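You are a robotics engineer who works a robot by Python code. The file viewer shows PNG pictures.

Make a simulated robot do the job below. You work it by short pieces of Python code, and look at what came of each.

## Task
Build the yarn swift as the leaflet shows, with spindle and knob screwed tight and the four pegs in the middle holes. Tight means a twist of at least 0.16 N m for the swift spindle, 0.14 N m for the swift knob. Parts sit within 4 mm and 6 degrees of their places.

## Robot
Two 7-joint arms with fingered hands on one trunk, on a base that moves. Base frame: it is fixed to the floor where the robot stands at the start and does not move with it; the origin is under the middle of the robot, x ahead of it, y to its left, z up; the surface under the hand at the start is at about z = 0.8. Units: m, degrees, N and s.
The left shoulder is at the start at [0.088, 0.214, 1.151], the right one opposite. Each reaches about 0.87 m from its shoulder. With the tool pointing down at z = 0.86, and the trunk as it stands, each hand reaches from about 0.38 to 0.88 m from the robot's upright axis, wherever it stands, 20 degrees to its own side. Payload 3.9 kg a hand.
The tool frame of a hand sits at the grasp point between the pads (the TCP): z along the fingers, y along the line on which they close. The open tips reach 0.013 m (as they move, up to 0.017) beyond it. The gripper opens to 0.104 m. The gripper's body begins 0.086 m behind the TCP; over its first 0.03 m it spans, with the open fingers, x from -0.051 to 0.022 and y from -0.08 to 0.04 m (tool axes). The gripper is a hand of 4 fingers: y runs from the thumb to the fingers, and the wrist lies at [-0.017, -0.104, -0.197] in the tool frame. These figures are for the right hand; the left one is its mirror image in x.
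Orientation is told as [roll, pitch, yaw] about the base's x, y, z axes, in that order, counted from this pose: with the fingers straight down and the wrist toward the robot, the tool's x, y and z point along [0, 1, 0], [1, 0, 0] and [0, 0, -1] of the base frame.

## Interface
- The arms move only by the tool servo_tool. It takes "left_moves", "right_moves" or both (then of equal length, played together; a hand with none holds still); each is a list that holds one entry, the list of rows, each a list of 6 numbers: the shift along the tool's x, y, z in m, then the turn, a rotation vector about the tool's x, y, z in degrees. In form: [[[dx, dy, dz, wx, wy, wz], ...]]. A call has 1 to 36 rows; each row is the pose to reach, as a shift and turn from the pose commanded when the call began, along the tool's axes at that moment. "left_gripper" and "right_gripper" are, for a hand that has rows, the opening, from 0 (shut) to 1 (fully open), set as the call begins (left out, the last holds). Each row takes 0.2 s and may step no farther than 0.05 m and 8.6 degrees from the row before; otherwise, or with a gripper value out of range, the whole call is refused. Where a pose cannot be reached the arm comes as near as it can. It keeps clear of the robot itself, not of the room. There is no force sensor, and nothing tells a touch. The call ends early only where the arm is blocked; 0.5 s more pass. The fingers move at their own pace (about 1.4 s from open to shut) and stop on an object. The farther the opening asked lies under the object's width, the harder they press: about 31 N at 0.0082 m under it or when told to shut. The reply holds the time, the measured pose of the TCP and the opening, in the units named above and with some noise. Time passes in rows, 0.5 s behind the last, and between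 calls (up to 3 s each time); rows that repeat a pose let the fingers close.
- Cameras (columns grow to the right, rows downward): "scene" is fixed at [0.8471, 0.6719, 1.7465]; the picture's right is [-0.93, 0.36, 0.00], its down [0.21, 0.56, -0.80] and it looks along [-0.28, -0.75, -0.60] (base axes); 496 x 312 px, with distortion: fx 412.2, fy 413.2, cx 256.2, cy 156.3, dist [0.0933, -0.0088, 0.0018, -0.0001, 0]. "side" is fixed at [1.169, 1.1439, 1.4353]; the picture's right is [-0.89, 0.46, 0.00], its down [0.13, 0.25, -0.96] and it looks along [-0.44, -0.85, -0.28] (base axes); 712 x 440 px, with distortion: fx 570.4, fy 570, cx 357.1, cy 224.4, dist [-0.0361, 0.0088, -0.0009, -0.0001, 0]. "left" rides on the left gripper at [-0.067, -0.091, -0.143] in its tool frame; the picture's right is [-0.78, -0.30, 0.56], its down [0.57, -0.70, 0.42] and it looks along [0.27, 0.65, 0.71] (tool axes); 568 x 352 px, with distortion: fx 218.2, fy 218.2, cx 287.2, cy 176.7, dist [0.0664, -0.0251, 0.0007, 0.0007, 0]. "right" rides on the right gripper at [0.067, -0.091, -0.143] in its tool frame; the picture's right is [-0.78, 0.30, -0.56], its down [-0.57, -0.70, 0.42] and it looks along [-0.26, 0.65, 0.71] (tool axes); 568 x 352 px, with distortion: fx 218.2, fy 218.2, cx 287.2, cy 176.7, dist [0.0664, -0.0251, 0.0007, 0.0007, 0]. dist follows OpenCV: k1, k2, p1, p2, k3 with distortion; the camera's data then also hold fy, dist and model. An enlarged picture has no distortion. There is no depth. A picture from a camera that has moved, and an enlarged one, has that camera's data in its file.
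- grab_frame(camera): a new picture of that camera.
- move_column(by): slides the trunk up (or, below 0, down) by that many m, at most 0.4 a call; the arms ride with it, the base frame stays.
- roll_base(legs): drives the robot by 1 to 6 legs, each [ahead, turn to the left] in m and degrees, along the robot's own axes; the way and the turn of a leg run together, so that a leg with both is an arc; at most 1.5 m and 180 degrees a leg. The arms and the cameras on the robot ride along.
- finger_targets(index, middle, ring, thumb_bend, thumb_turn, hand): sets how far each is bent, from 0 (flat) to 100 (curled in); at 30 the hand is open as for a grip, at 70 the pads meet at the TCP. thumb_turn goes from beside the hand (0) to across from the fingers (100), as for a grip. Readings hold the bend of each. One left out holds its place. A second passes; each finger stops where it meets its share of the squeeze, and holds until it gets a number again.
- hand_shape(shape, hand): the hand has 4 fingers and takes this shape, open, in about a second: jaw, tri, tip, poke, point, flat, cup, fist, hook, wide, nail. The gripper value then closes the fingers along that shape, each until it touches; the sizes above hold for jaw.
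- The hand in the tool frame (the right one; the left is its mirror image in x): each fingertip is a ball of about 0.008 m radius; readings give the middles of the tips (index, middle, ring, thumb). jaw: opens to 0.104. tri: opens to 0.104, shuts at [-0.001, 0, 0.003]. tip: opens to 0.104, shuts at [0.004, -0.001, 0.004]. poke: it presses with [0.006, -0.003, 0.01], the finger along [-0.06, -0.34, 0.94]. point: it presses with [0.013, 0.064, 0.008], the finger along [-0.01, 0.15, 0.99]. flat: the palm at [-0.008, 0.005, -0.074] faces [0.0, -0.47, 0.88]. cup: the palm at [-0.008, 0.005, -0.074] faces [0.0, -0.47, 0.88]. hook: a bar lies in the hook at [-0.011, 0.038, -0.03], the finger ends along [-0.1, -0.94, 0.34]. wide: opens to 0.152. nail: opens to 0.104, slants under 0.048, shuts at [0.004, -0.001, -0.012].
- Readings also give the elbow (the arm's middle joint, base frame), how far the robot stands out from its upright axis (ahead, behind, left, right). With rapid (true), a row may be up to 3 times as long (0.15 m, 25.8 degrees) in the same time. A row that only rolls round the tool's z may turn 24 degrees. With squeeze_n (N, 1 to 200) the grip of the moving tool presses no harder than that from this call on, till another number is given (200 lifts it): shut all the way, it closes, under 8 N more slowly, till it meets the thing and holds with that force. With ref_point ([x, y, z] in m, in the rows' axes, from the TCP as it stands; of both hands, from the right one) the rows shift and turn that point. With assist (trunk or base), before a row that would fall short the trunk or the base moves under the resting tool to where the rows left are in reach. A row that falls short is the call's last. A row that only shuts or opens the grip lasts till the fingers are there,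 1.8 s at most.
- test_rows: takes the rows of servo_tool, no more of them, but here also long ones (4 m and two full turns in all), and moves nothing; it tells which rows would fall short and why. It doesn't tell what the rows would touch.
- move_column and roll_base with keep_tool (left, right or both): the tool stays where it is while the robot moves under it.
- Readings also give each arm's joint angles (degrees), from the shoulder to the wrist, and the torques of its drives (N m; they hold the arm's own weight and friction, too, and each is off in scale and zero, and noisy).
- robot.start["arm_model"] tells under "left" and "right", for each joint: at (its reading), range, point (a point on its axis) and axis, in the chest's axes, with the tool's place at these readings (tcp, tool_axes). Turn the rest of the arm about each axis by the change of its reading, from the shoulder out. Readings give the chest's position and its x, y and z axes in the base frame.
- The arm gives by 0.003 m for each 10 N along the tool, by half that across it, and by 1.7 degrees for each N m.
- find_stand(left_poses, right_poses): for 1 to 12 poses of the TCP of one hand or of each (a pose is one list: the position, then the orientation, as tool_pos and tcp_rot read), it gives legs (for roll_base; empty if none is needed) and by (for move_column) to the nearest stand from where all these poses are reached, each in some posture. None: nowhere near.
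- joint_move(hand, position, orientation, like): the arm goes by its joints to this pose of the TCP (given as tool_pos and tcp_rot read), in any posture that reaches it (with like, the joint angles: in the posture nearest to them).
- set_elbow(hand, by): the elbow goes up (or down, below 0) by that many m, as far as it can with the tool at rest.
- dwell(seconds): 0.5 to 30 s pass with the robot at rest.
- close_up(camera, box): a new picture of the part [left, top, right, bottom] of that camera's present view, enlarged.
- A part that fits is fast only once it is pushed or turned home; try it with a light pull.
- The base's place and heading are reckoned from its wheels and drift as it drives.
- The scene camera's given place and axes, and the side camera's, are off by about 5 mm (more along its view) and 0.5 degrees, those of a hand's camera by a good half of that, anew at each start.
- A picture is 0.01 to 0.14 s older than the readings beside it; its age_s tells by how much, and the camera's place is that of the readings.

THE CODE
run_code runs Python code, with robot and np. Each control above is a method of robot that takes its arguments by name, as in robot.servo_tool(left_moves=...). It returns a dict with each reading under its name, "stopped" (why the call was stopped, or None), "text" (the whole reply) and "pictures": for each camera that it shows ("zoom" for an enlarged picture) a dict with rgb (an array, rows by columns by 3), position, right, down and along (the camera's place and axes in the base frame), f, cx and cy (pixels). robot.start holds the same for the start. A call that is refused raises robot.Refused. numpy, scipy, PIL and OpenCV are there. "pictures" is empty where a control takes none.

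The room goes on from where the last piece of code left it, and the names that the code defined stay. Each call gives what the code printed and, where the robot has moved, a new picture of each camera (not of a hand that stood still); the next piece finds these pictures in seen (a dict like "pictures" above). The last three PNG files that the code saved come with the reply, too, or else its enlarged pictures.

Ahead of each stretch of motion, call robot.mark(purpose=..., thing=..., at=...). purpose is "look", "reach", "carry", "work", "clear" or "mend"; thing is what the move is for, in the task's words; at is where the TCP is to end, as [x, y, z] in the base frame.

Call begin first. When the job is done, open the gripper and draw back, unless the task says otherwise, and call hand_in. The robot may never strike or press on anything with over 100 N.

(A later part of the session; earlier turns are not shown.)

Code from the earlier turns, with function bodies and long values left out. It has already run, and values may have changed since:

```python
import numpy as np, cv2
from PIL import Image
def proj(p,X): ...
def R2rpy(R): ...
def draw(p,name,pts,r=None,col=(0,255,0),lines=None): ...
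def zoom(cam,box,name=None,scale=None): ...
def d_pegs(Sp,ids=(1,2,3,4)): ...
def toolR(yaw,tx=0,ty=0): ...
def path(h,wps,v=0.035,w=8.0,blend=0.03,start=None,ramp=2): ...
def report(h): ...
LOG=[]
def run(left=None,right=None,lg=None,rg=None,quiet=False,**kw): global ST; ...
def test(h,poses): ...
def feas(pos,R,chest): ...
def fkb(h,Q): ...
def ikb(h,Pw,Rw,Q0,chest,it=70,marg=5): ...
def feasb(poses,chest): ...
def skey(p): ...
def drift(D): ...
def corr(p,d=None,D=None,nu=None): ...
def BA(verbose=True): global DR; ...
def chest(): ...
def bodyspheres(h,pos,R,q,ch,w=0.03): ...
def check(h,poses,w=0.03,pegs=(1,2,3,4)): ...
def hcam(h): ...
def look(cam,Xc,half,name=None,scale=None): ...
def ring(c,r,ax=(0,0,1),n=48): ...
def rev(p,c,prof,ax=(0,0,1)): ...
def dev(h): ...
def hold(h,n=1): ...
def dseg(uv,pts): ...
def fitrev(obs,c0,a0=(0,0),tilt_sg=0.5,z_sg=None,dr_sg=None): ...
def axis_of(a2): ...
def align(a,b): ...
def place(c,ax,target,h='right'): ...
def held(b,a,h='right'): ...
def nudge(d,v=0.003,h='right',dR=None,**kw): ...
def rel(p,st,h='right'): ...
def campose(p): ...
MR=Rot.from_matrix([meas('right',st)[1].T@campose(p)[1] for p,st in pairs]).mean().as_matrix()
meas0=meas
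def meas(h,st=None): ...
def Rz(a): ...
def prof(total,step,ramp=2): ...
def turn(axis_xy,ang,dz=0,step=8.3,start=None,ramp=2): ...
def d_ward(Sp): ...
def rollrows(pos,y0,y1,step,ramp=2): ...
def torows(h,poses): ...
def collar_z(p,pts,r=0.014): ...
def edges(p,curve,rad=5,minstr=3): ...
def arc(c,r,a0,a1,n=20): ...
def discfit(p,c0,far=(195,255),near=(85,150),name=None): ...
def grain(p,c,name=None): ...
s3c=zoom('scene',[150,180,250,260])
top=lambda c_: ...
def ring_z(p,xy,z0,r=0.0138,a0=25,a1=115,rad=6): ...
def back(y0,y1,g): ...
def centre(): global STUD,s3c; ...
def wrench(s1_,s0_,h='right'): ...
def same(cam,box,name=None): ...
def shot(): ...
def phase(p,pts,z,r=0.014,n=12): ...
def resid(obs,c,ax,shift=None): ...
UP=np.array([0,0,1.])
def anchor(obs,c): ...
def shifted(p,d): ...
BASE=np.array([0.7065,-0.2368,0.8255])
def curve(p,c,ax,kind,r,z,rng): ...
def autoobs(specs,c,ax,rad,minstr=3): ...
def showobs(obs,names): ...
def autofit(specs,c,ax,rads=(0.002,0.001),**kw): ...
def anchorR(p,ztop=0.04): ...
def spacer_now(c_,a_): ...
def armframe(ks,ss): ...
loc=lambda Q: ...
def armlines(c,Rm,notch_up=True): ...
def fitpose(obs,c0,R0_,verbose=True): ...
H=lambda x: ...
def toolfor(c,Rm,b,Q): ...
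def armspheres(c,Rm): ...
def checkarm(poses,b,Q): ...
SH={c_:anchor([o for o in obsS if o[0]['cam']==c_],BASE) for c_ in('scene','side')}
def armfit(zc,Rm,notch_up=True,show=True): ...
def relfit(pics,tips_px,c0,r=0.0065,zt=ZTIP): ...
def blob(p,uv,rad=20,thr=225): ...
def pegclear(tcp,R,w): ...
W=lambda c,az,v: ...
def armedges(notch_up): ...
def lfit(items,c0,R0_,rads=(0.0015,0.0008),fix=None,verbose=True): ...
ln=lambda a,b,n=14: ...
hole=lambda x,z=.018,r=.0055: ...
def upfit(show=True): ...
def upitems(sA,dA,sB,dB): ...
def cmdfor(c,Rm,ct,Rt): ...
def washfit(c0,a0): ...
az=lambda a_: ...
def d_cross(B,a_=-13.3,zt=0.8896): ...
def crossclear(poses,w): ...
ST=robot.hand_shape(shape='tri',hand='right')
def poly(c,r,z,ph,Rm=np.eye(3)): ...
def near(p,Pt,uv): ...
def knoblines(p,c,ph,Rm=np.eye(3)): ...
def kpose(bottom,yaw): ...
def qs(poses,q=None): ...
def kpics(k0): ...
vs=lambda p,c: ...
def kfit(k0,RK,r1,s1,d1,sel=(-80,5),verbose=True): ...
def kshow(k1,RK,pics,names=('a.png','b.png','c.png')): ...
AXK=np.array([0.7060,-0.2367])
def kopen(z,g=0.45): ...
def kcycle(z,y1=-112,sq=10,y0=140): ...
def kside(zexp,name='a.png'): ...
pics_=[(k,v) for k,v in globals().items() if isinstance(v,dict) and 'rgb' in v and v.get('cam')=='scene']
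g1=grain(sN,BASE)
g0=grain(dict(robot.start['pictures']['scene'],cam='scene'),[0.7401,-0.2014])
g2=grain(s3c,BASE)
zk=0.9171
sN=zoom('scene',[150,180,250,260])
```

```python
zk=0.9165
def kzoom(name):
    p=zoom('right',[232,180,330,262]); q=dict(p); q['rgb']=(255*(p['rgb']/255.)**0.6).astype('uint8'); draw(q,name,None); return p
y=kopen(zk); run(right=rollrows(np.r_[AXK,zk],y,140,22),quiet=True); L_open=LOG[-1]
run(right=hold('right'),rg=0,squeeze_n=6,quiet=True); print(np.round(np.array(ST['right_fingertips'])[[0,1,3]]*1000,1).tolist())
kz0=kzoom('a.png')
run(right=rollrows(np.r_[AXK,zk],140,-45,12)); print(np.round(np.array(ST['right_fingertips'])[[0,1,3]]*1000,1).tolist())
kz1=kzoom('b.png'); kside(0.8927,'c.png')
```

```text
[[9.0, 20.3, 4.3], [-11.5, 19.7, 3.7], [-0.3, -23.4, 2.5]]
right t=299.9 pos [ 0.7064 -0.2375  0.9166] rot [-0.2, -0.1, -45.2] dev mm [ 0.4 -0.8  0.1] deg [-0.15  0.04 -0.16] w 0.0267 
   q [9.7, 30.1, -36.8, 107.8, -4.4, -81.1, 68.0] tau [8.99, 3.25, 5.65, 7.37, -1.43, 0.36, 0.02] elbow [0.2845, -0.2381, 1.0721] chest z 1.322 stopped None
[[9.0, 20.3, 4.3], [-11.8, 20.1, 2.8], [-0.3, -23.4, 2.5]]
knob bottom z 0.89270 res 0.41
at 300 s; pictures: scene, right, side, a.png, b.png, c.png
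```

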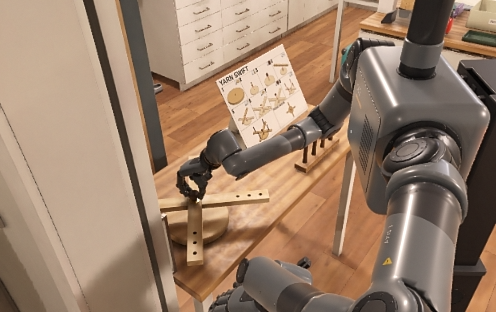

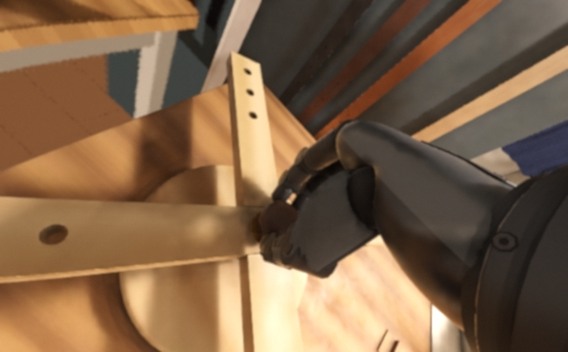

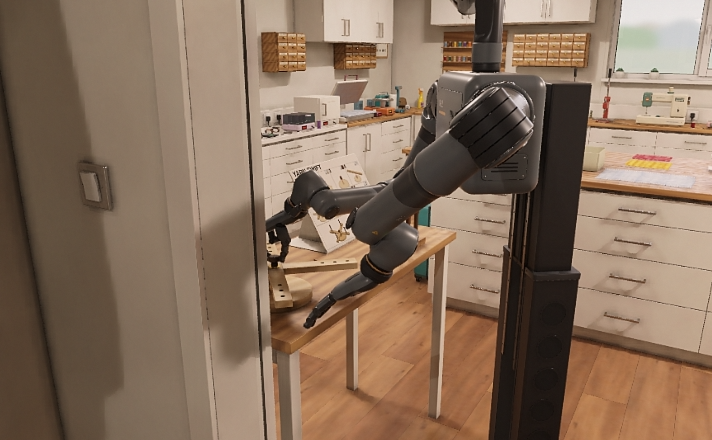

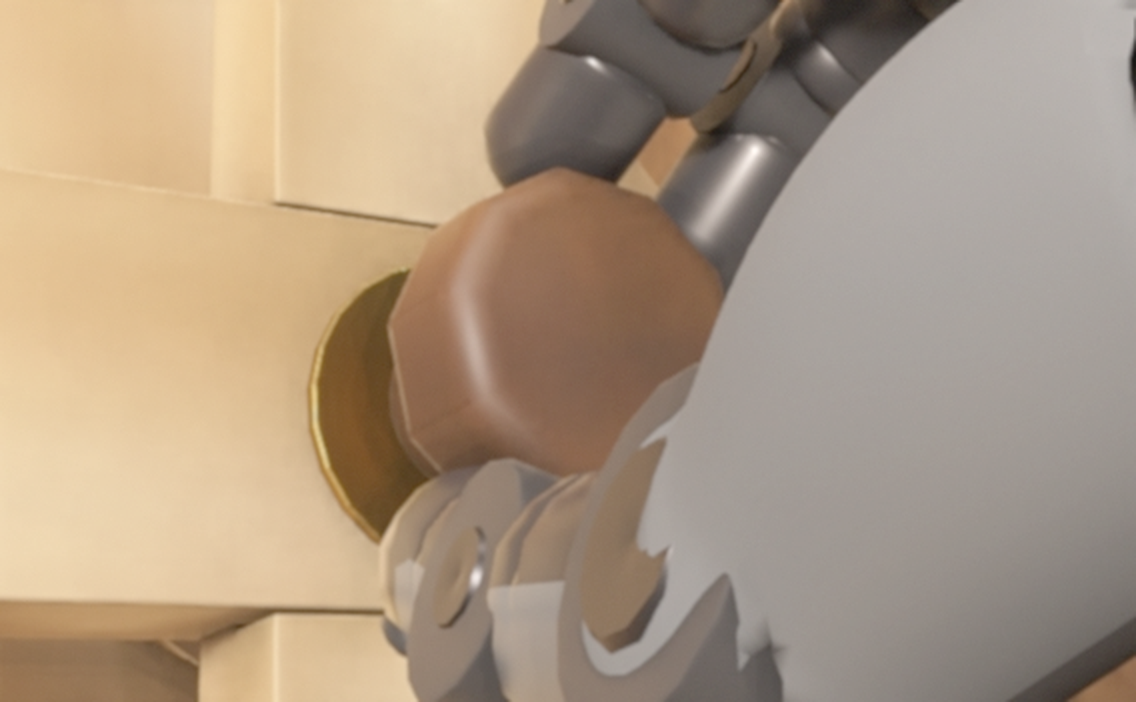

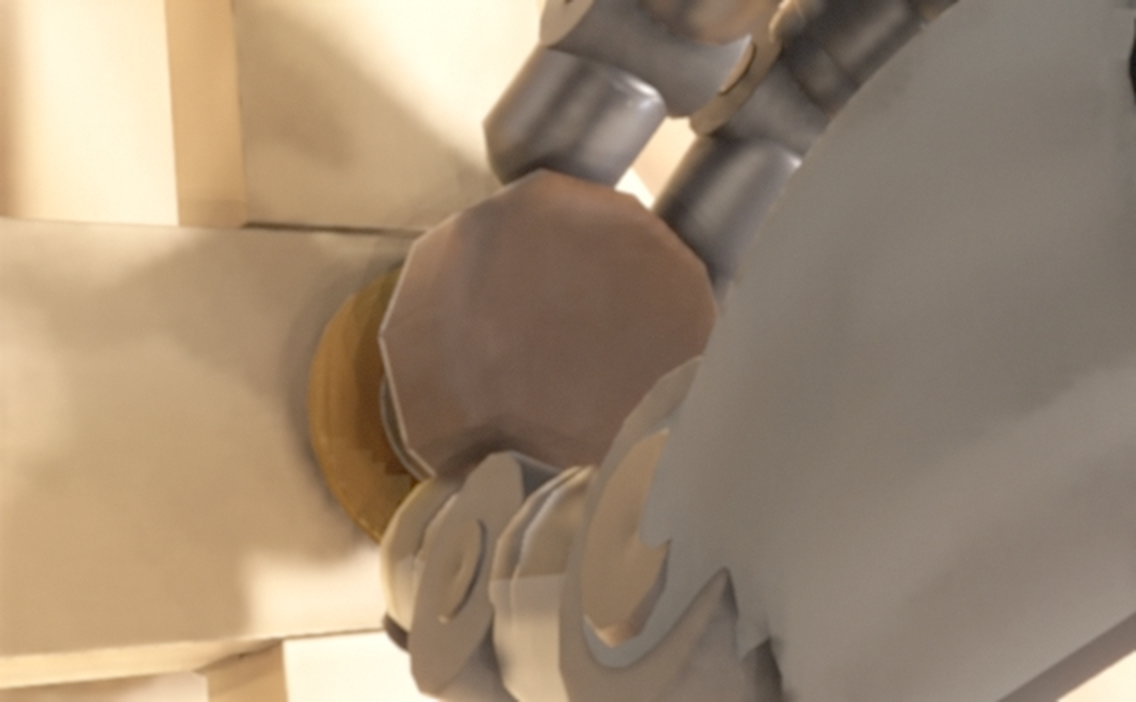

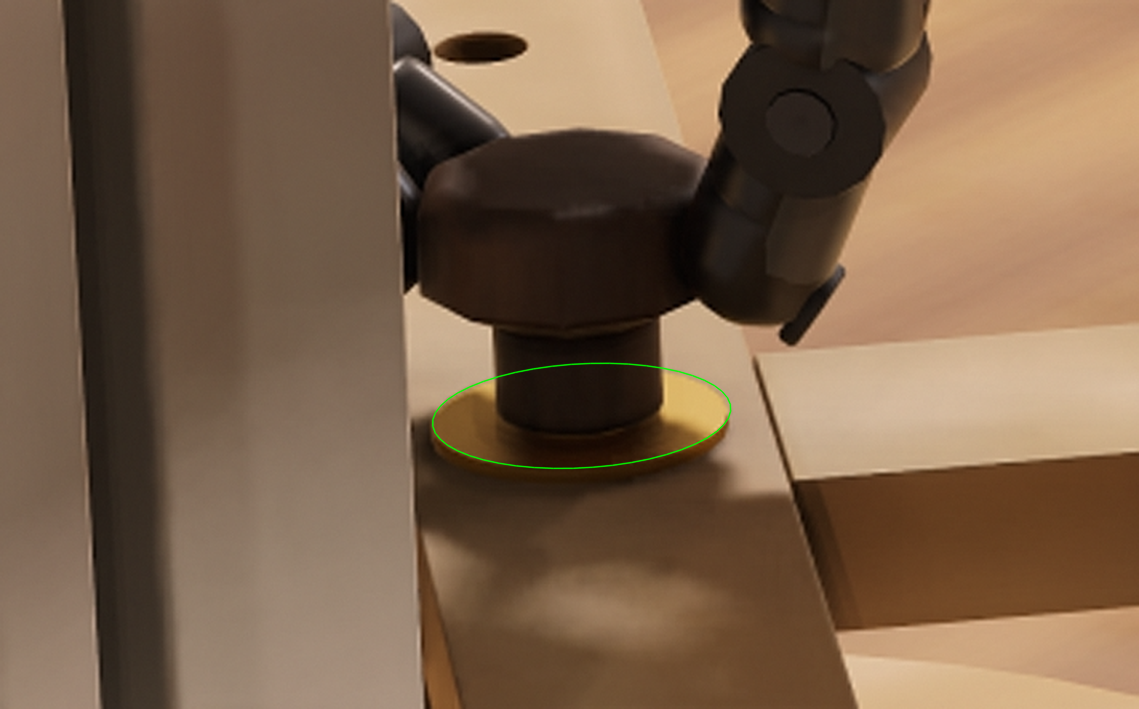

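```python
run(right=rollrows(np.r_[AXK,zk],-45,-112,10)); print(np.round(np.array(ST['right_fingertips'])[[0,1,3]]*1000,1).tolist())
kz2=kzoom('b.png'); kside(0.8925,'c.png'); sN=zoom('scene',[150,180,250,260]); draw(sN,'a.png',None)
```

```text
right t=302.2 pos [ 0.7064 -0.2379  0.9172] rot [-0.1, 0.3, -112.0] dev mm [ 0.4 -1.2  0.7] deg [ 0.21 -0.04 -0.02] w 0.0271 
   q [22.0, 3.3, -26.1, 80.8, -20.9, -115.2, 112.2] tau [11.85, -1.48, 1.39, 6.65, -1.17, -0.23, -0.05] elbow [0.388, -0.1393, 1.0643] chest z 1.3222 stopped None
[[9.0, 20.3, 4.3], [-10.3, 19.2, 3.9], [-0.3, -23.4, 2.5]]
knob bottom z 0.89265 res 0.52
at 302 s; pictures: scene, right, side, b.png, c.png, a.png
```

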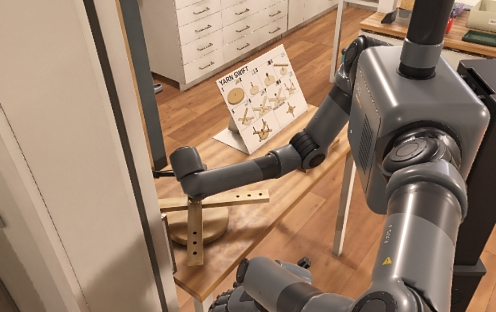

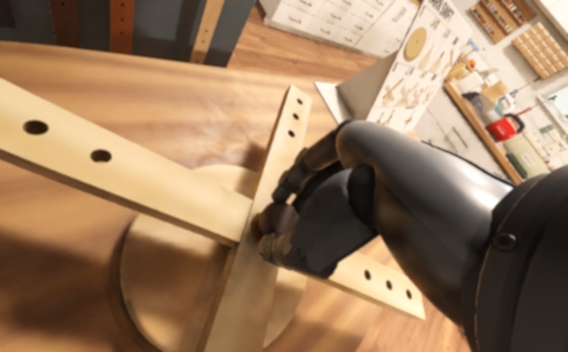

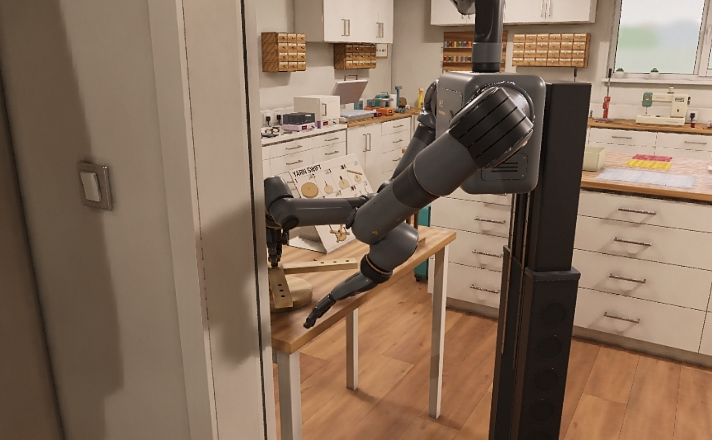

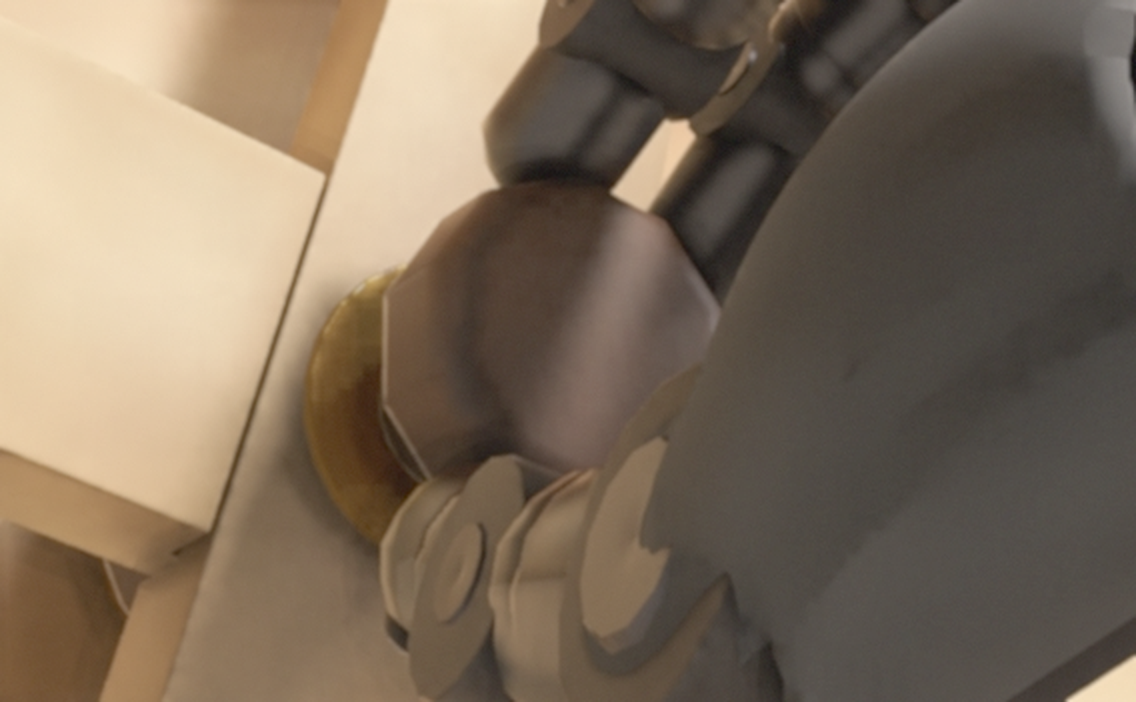

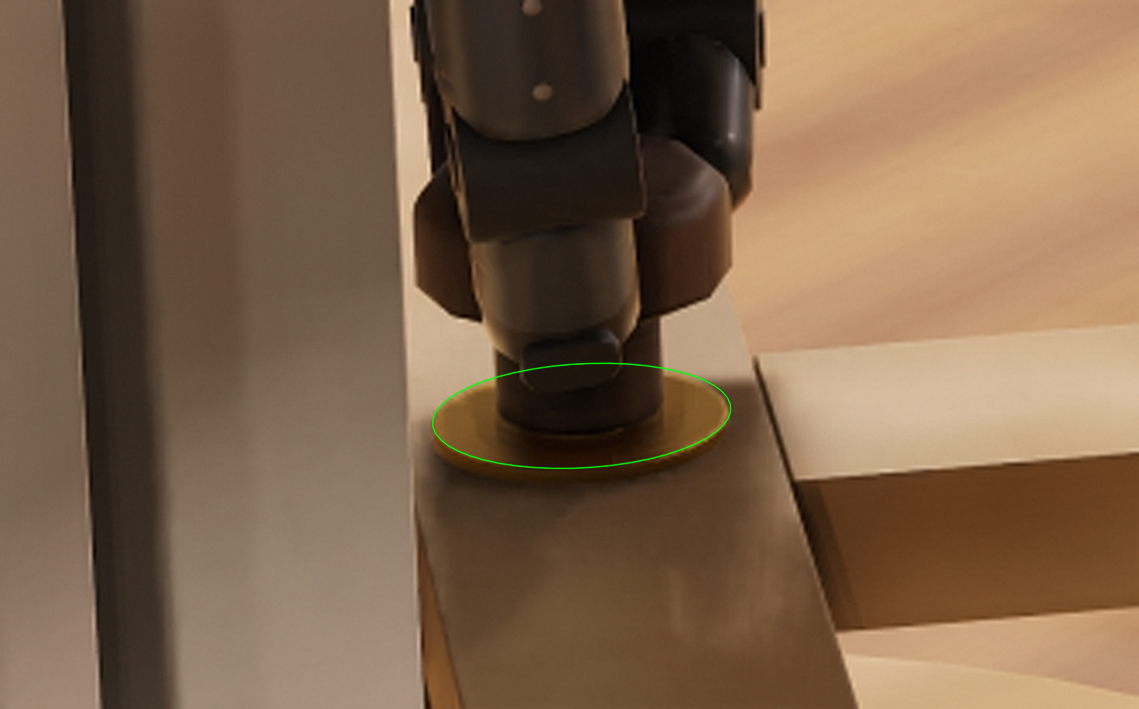

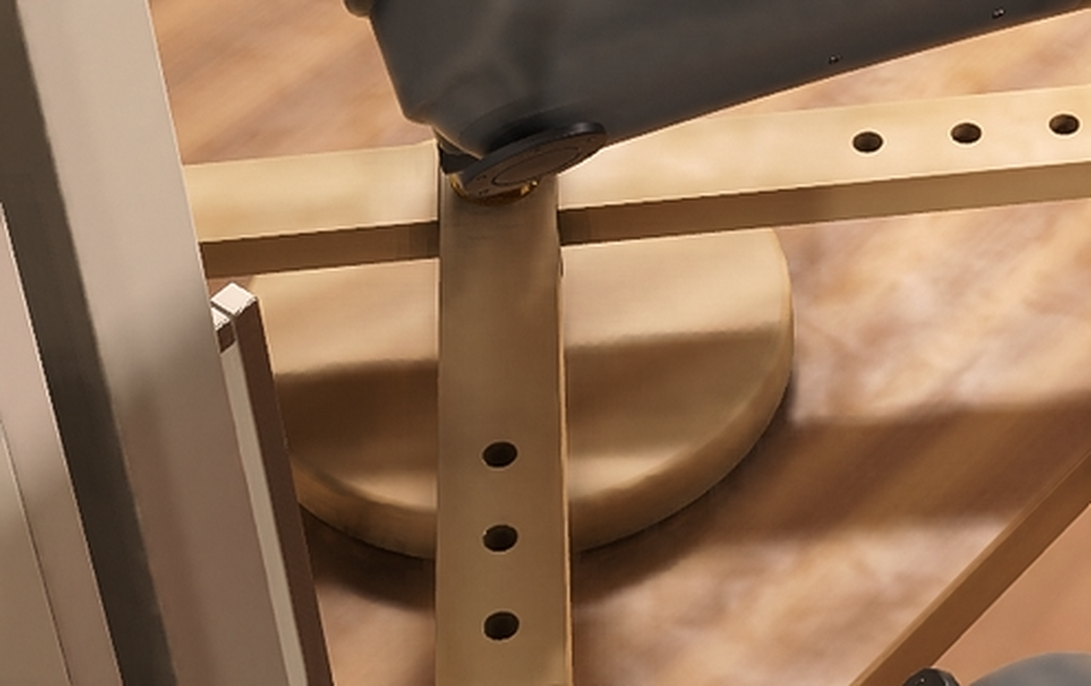

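```python
zk=0.9163
y=kopen(zk); run(right=rollrows(np.r_[AXK,zk],y,-40,22),quiet=True); L_open=LOG[-1]
run(right=hold('right'),rg=0,squeeze_n=24); L_grip=LOG[-1]; print(np.round(np.array(ST['right_fingertips'])[[0,1,3]]*1000,1).tolist(),wrench(L_grip,L_open))
kz0=kzoom('a.png'); sd0=shifted(look('side',np.array([BASE[0],BASE[1],0.875]),0.06),SH['side'])
run(right=[(np.r_[AXK,zk-0.0012*min(1,2*s)],toolR(-40-16*s)) for s in prof(16,3,1)]); L_tw=LOG[-1]
print(np.round(np.array(ST['right_fingertips'])[[0,1,3]]*1000,1).tolist())
kz1=kzoom('b.png'); sN=zoom('scene',[150,180,250,260]); draw(sN,'c.png',None)
```

```text
right t=307.0 pos [ 0.7062 -0.2371  0.9153] rot [0.0, -0.2, -40.4] dev mm [ 0.2 -0.4 -1. ] deg [-0.18 -0.16 -0.4 ] w 0.0227 
   q [7.8, 29.4, -34.7, 108.5, -4.0, -77.9, 61.9] tau [8.49, 1.94, 4.83, 7.27, -1.31, 0.41, 0.14] elbow [0.2773, -0.236, 1.0669] chest z 1.3219 stopped None
[[8.9, 19.8, 4.3], [-10.9, 17.7, 4.0], [-0.4, -21.4, 2.6]] (array([-0.6,  0.8, -1.1]), array([-0.09, -0.01, -0.11]), array([1.05, 0.1 ]))
right t=308.7 pos [ 0.7076 -0.2354  0.9158] rot [-0.1, -0.3, -55.7] dev mm [1.6 1.3 0.7] deg [-0.3  -0.13  0.34] w 0.0207 
   q [9.8, 23.4, -35.0, 104.1, -11.0, -87.0, 73.4] tau [9.4, 0.59, 3.43, 5.67, -1.03, 0.09, 0.19] elbow [0.2974, -0.2119, 1.06] chest z 1.3232 stopped None
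[[8.1, 18.8, 3.8], [-10.9, 17.7, 4.0], [-3.2, -22.8, 3.4]]
at 309 s; pictures: scene, right, side, a.png, b.png, c.png
```

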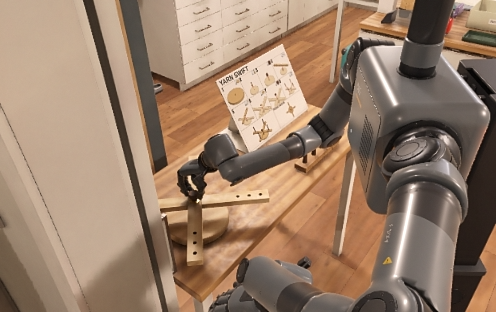

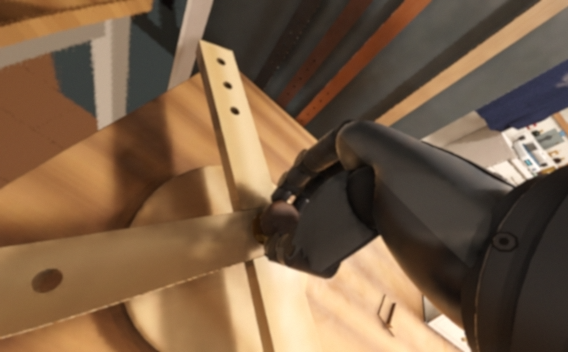

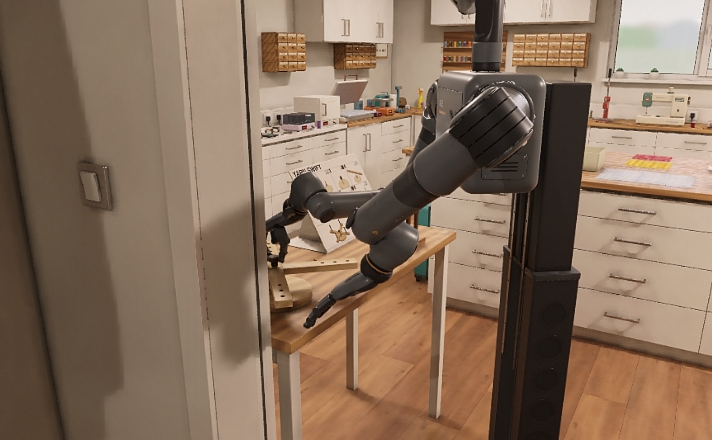

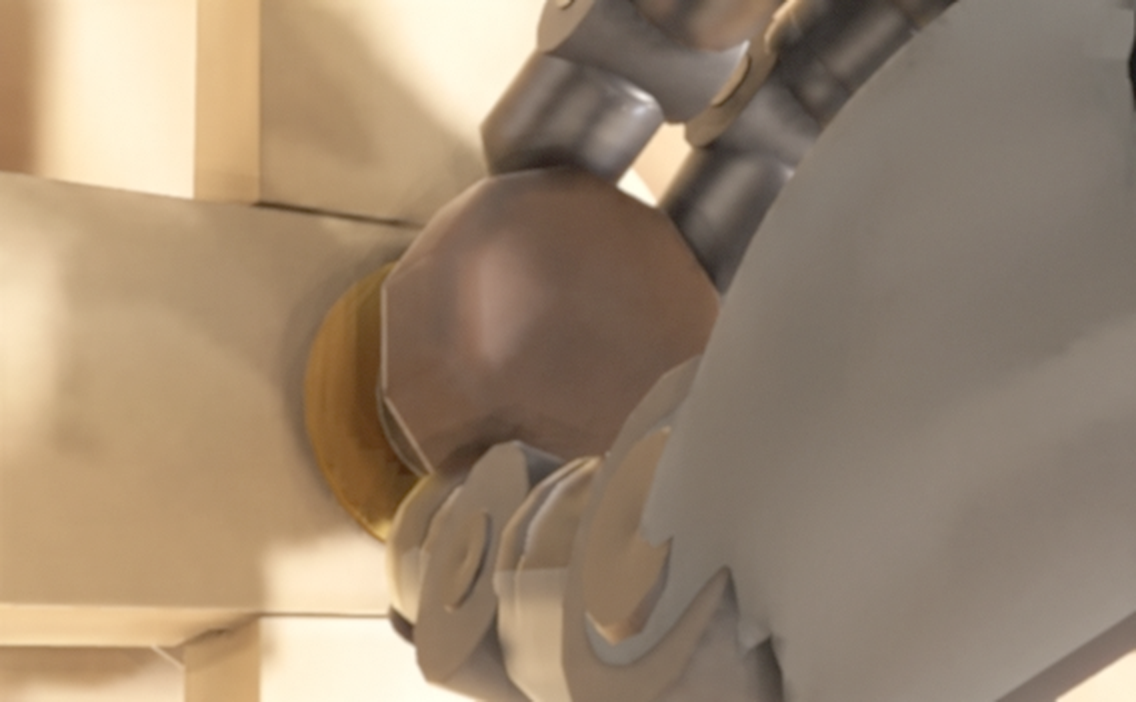

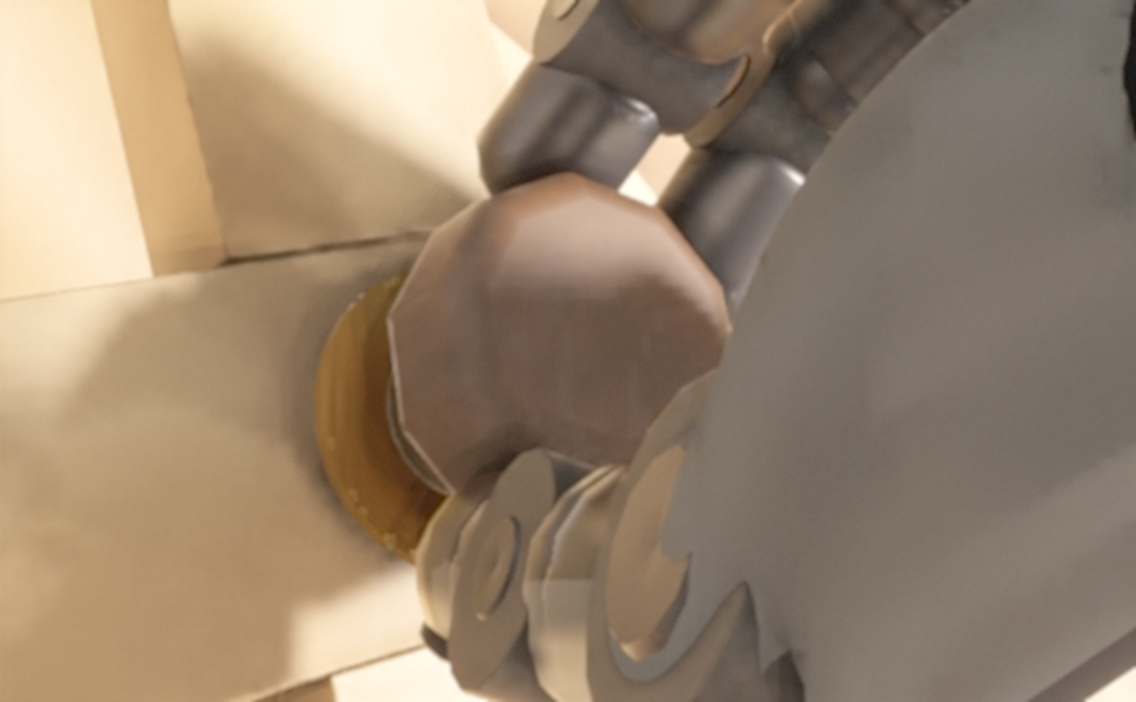

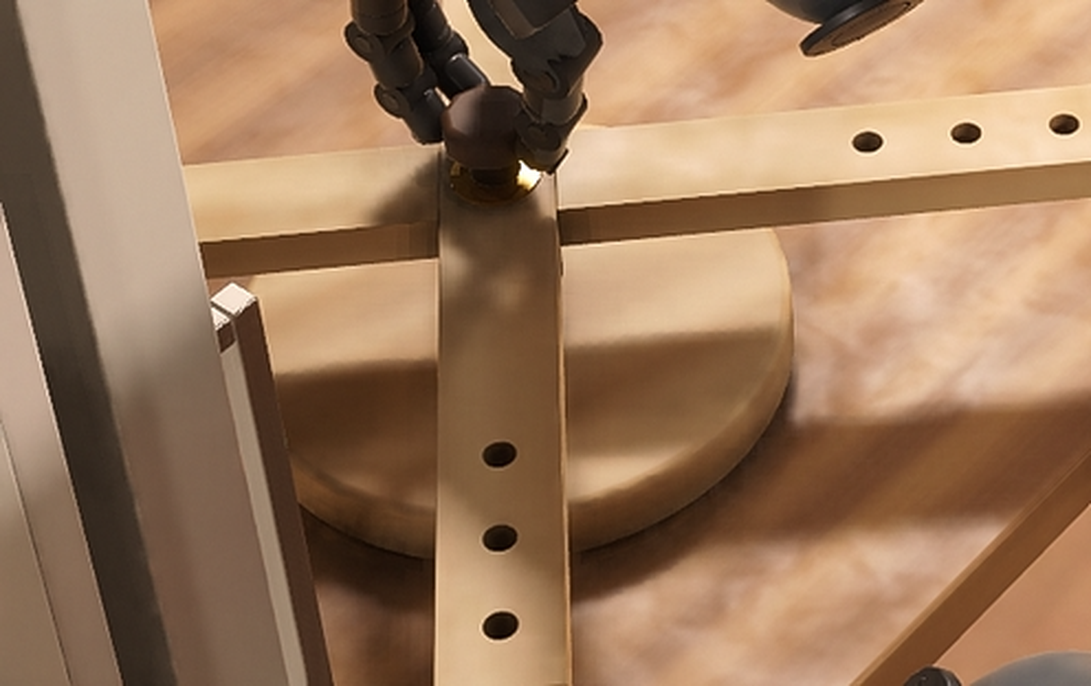

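```python
run(right=[(np.r_[AXK,zk-0.0012],toolR(-56-8*s)) for s in prof(8,2.5,1)]); L_tw2=LOG[-1]
print(np.round(np.array(ST['right_fingertips'])[[0,1,3]]*1000,1).tolist())
kz2=kzoom('a.png'); sN=zoom('scene',[150,180,250,260]); draw(sN,'c.png',None)
robot.mark(purpose='clear',thing='swift knob',at=[*map(float,AXK),0.96])
run(right=hold('right'),rg=0.45); L_rel=LOG[-1]
print('twist',wrench(L_tw2,L_rel),wrench(L_tw,L_rel)); kz3=kzoom('b.png')
```

```text
right t=309.8 pos [ 0.7078 -0.2361  0.9159] rot [0.0, -0.2, -63.4] dev mm [1.8 0.6 0.8] deg [-0.25 -0.07  0.55] w 0.0203 
   q [10.9, 20.1, -34.6, 101.6, -14.0, -91.5, 78.7] tau [9.57, 0.75, 4.46, 6.39, -1.11, 0.04, 0.19] elbow [0.3074, -0.1936, 1.059] chest z 1.3232 stopped None
[[8.1, 18.8, 3.8], [-10.9, 17.7, 4.0], [-2.1, -22.8, 2.8]]
right t=311.3 pos [ 0.707  -0.2376  0.9153] rot [0.0, -0.2, -64.1] dev mm [ 1.  -0.9  0.2] deg [-0.18 -0.13 -0.03] w 0.046 
   q [10.9, 19.9, -34.6, 101.3, -14.1, -91.7, 79.0] tau [10.88, -0.02, 4.45, 7.32, -1.45, 0.33, -0.01] elbow [0.3049, -0.1981, 1.0539] chest z 1.3231 stopped None
twist (array([-0.1, -0.7, -2.7]), array([ 0.04, -0.02, -0.26]), array([0.93, 0.1 ])) (array([ 0.7, -0.4, -4.3]), array([-0.05, -0.01, -0.28]), array([0.97, 0.1 ]))
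at 311 s; pictures: scene, right, side, a.png, c.png, b.png
```

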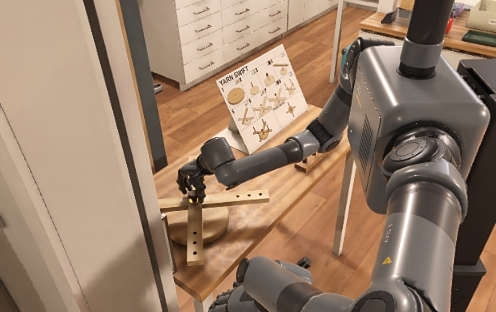

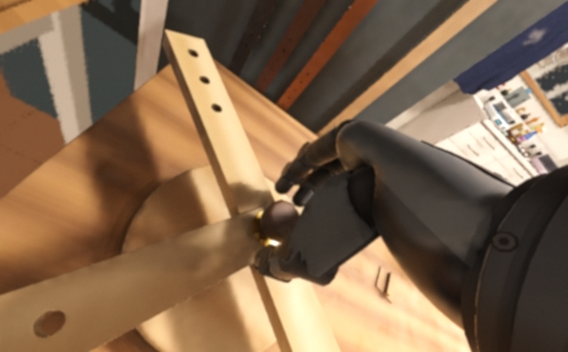

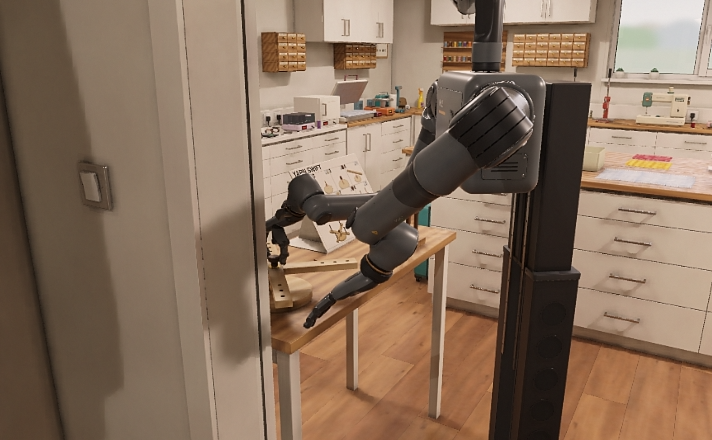

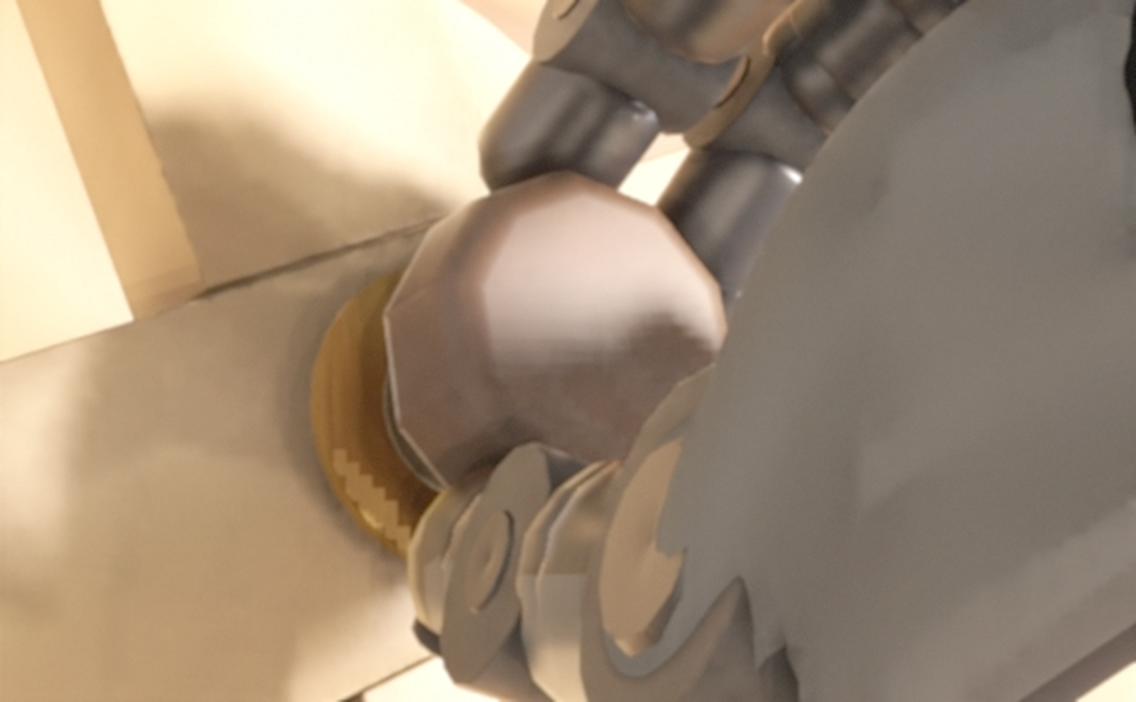

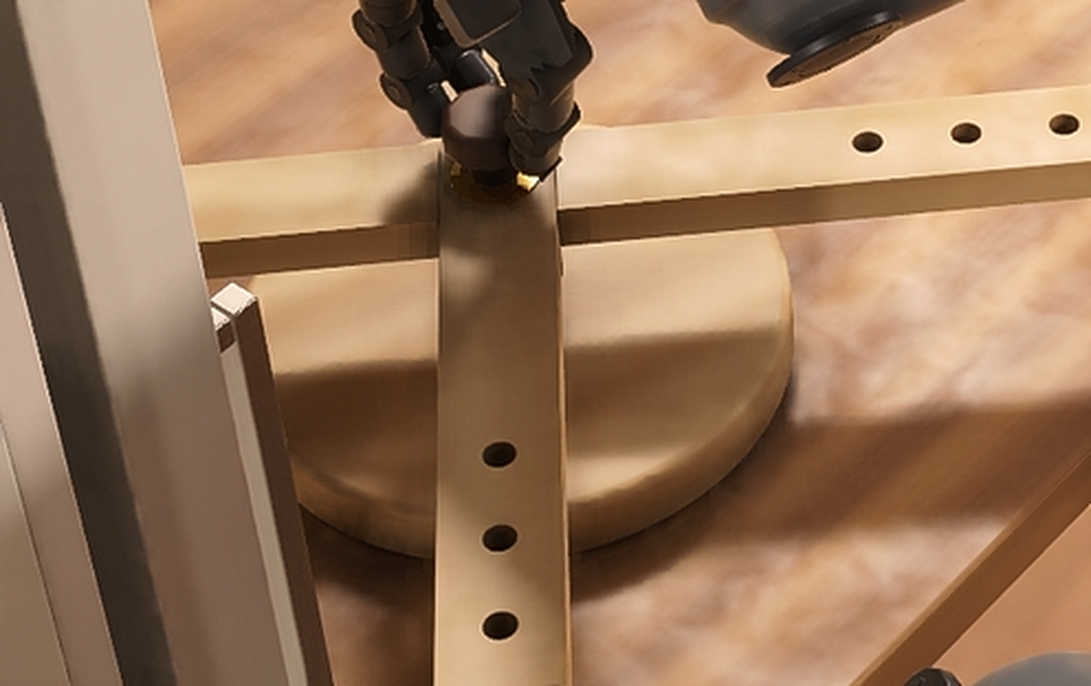

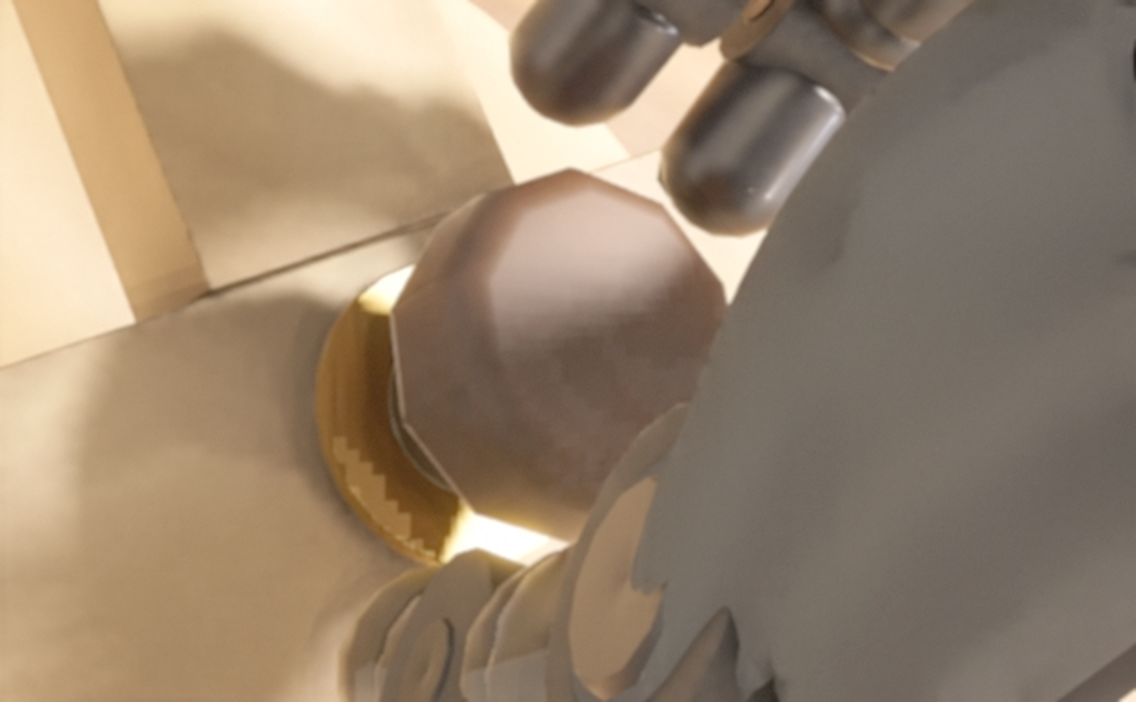

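```python
sd1=shifted(look('side',np.array([BASE[0],BASE[1],0.875]),0.06),SH['side'])
print(np.abs(sd1['rgb'].astype(int)-sd0['rgb']).mean(), sd0['f'],sd1['f'])
def enh(p,g=0.55): return (255*(p['rgb']/255.)**g).astype('uint8')
Image.fromarray(np.concatenate([enh(sd0)[:,220:560],enh(sd1)[:,220:560]],1)).resize((1360,880),Image.LANCZOS).save('a.png')
for s in(L_open,L_grip,L_tw,L_tw2,L_rel): print(s['right_tcp_rot'],np.round(s['right_joint torques'],2))
rs=[meas0('right')[1]]; ys=[]
for i in range(8):
    pc_,Mc=campose(hcam('right')); ys.append(R2rpy(Mc@MR.T)[2])
print(np.round(ys,2))
for p in(kz0,kz1,kz2,kz3):
    pc_,Mc=campose(p); print(np.round(pc_,4))
```

```text
6.014371496690085 5615.9 5615.9
[-0.2, -0.3, -40.2] [ 9.32  2.39  5.75  7.73 -1.42  0.58  0.1 ]
[0.0, -0.2, -40.4] [ 8.49  1.94  4.83  7.27 -1.31  0.41  0.14]
[-0.1, -0.3, -55.7] [ 9.4   0.59  3.43  5.67 -1.03  0.09  0.19]
[0.0, -0.2, -63.4] [ 9.57  0.75  4.46  6.39 -1.11  0.04  0.19]
[0.0, -0.2, -64.1] [10.88 -0.02  4.45  7.32 -1.45  0.33 -0.01]
[-63.96 -63.96 -63.96 -63.96 -63.96 -63.96 -63.96 -63.96]
[ 0.6801 -0.1275  1.0583]
[ 0.7104 -0.1224  1.0592]
[ 0.7269 -0.1251  1.0594]
[ 0.7269 -0.127   1.0583]
at 311 s; pictures: a.png
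```

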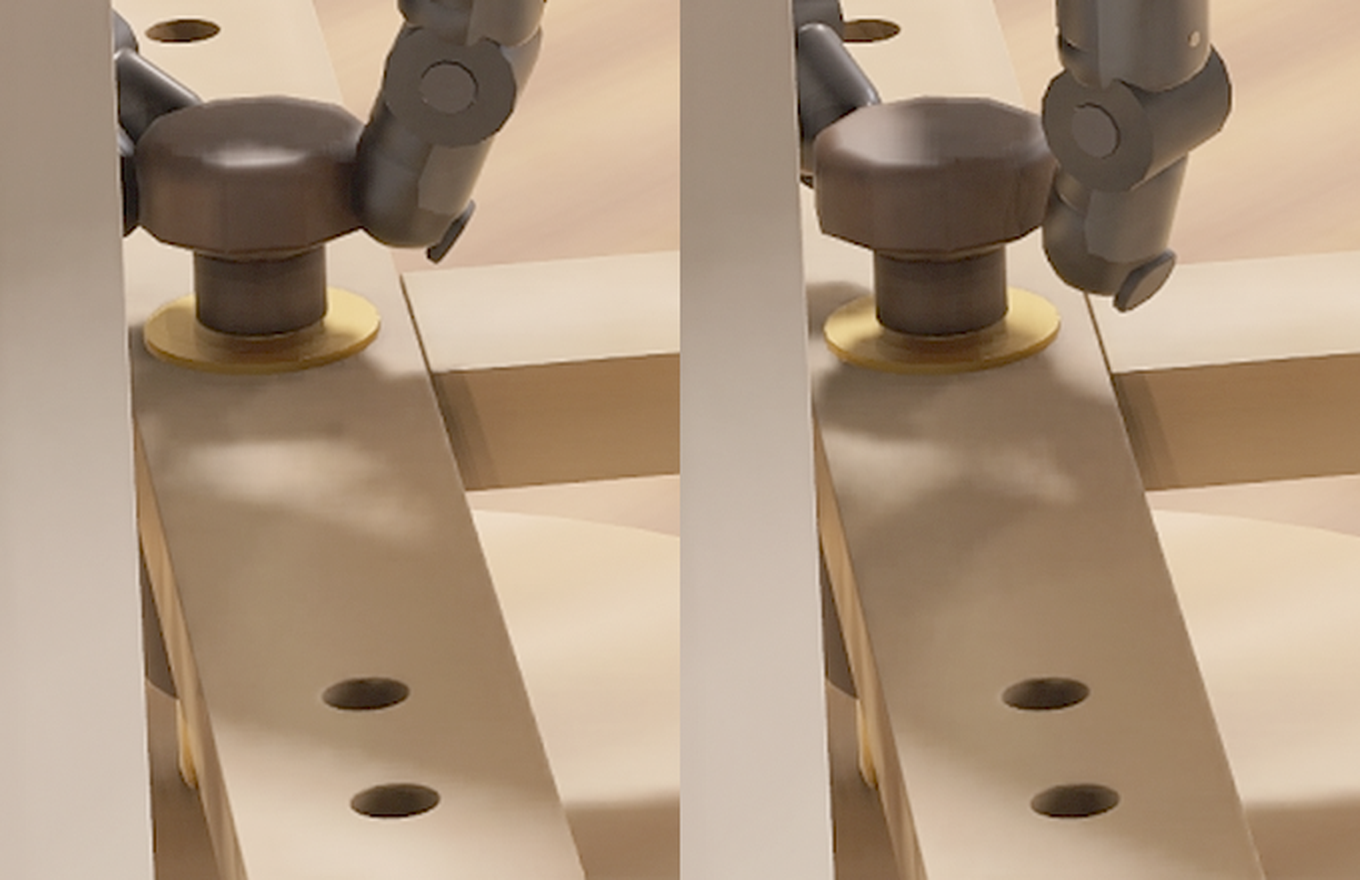

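```python
for s in LOG:
    if 114<s['time_s']<119: print(round(s['time_s'],1),np.round(np.array(s['right_fingertips'])[[0,1,3]]*1000,1).tolist(),s['right_tcp_rot'],np.round(s['right_joint torques'],2))
robot.mark(purpose='work',thing='swift knob',at=[*map(float,AXK),zk-0.001])
run(right=[(np.r_[AXK,zk],toolR(y_)) for y_ in(-58,-54)],quiet=True)
run(right=hold('right'),rg=0,squeeze_n=30); L_grip=LOG[-1]
kz0=kzoom('a.png')
run(right=[(np.r_[AXK,zk-0.0014*min(1,2*s)],toolR(-54-28*s)) for s in prof(28,3.5,1)]); L_tw3=LOG[-1]
print(np.round(np.array(ST['right_fingertips'])[[0,1,3]]*1000,1).tolist(),'cam yaw',R2rpy(campose(hcam('right'))[1]@MR.T)[2])
kz1=kzoom('b.png'); sN=zoom('scene',[150,180,250,260]); draw(sN,'c.png',None)
```

```text
114.7 [[7.8, 15.1, 3.9], [-10.9, 16.1, 4.1], [1.6, -17.8, 3.1]] [0.0, 0.0, 19.8] [13.    8.55  8.97  2.82 -1.27  0.64 -0.02]
116.7 [[8.2, 12.2, 3.9], [-11.2, 16.7, 4.5], [-5.5, -19.0, 2.9]] [-0.2, -0.3, -14.4] [ 8.46  6.26  6.17  4.28 -0.82 -0.27  0.26]
118.4 [[9.5, 38.7, 4.2], [-11.3, 38.8, 3.3], [-0.2, -38.6, 2.6]] [-0.1, -0.1, -15.0] [10.32  4.74  7.09  5.51 -1.2   0.49  0.03]
right t=313.5 pos [ 0.708  -0.2372  0.9165] rot [0.0, -0.1, -54.3] dev mm [ 2.  -0.5  0.2] deg [-0.13 -0.08 -0.24] w 0.0233 
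   q [9.8, 24.3, -35.3, 104.8, -10.0, -86.4, 72.7] tau [8.83, 0.86, 4.05, 7.42, -1.35, -0.04, -0.03] elbow [0.2916, -0.2149, 1.0601] chest z 1.3232 stopped None
right t=315.6 pos [ 0.7072 -0.2374  0.9157] rot [0.0, -0.1, -81.4] dev mm [ 1.2 -0.7  0.8] deg [-0.14 -0.03  0.57] w 0.0193 
   q [14.3, 13.1, -32.6, 94.6, -18.8, -101.3, 90.6] tau [7.98, -0.57, 3.03, 5.72, -0.61, -0.8, 0.23] elbow [0.3335, -0.1714, 1.0526] chest z 1.3232 stopped None
[[8.5, 16.8, 4.1], [-11.0, 18.2, 4.1], [-5.3, -22.3, 1.4]] cam yaw -81.45258636558916
at 316 s; pictures: scene, right, side, a.png, b.png, c.png
```

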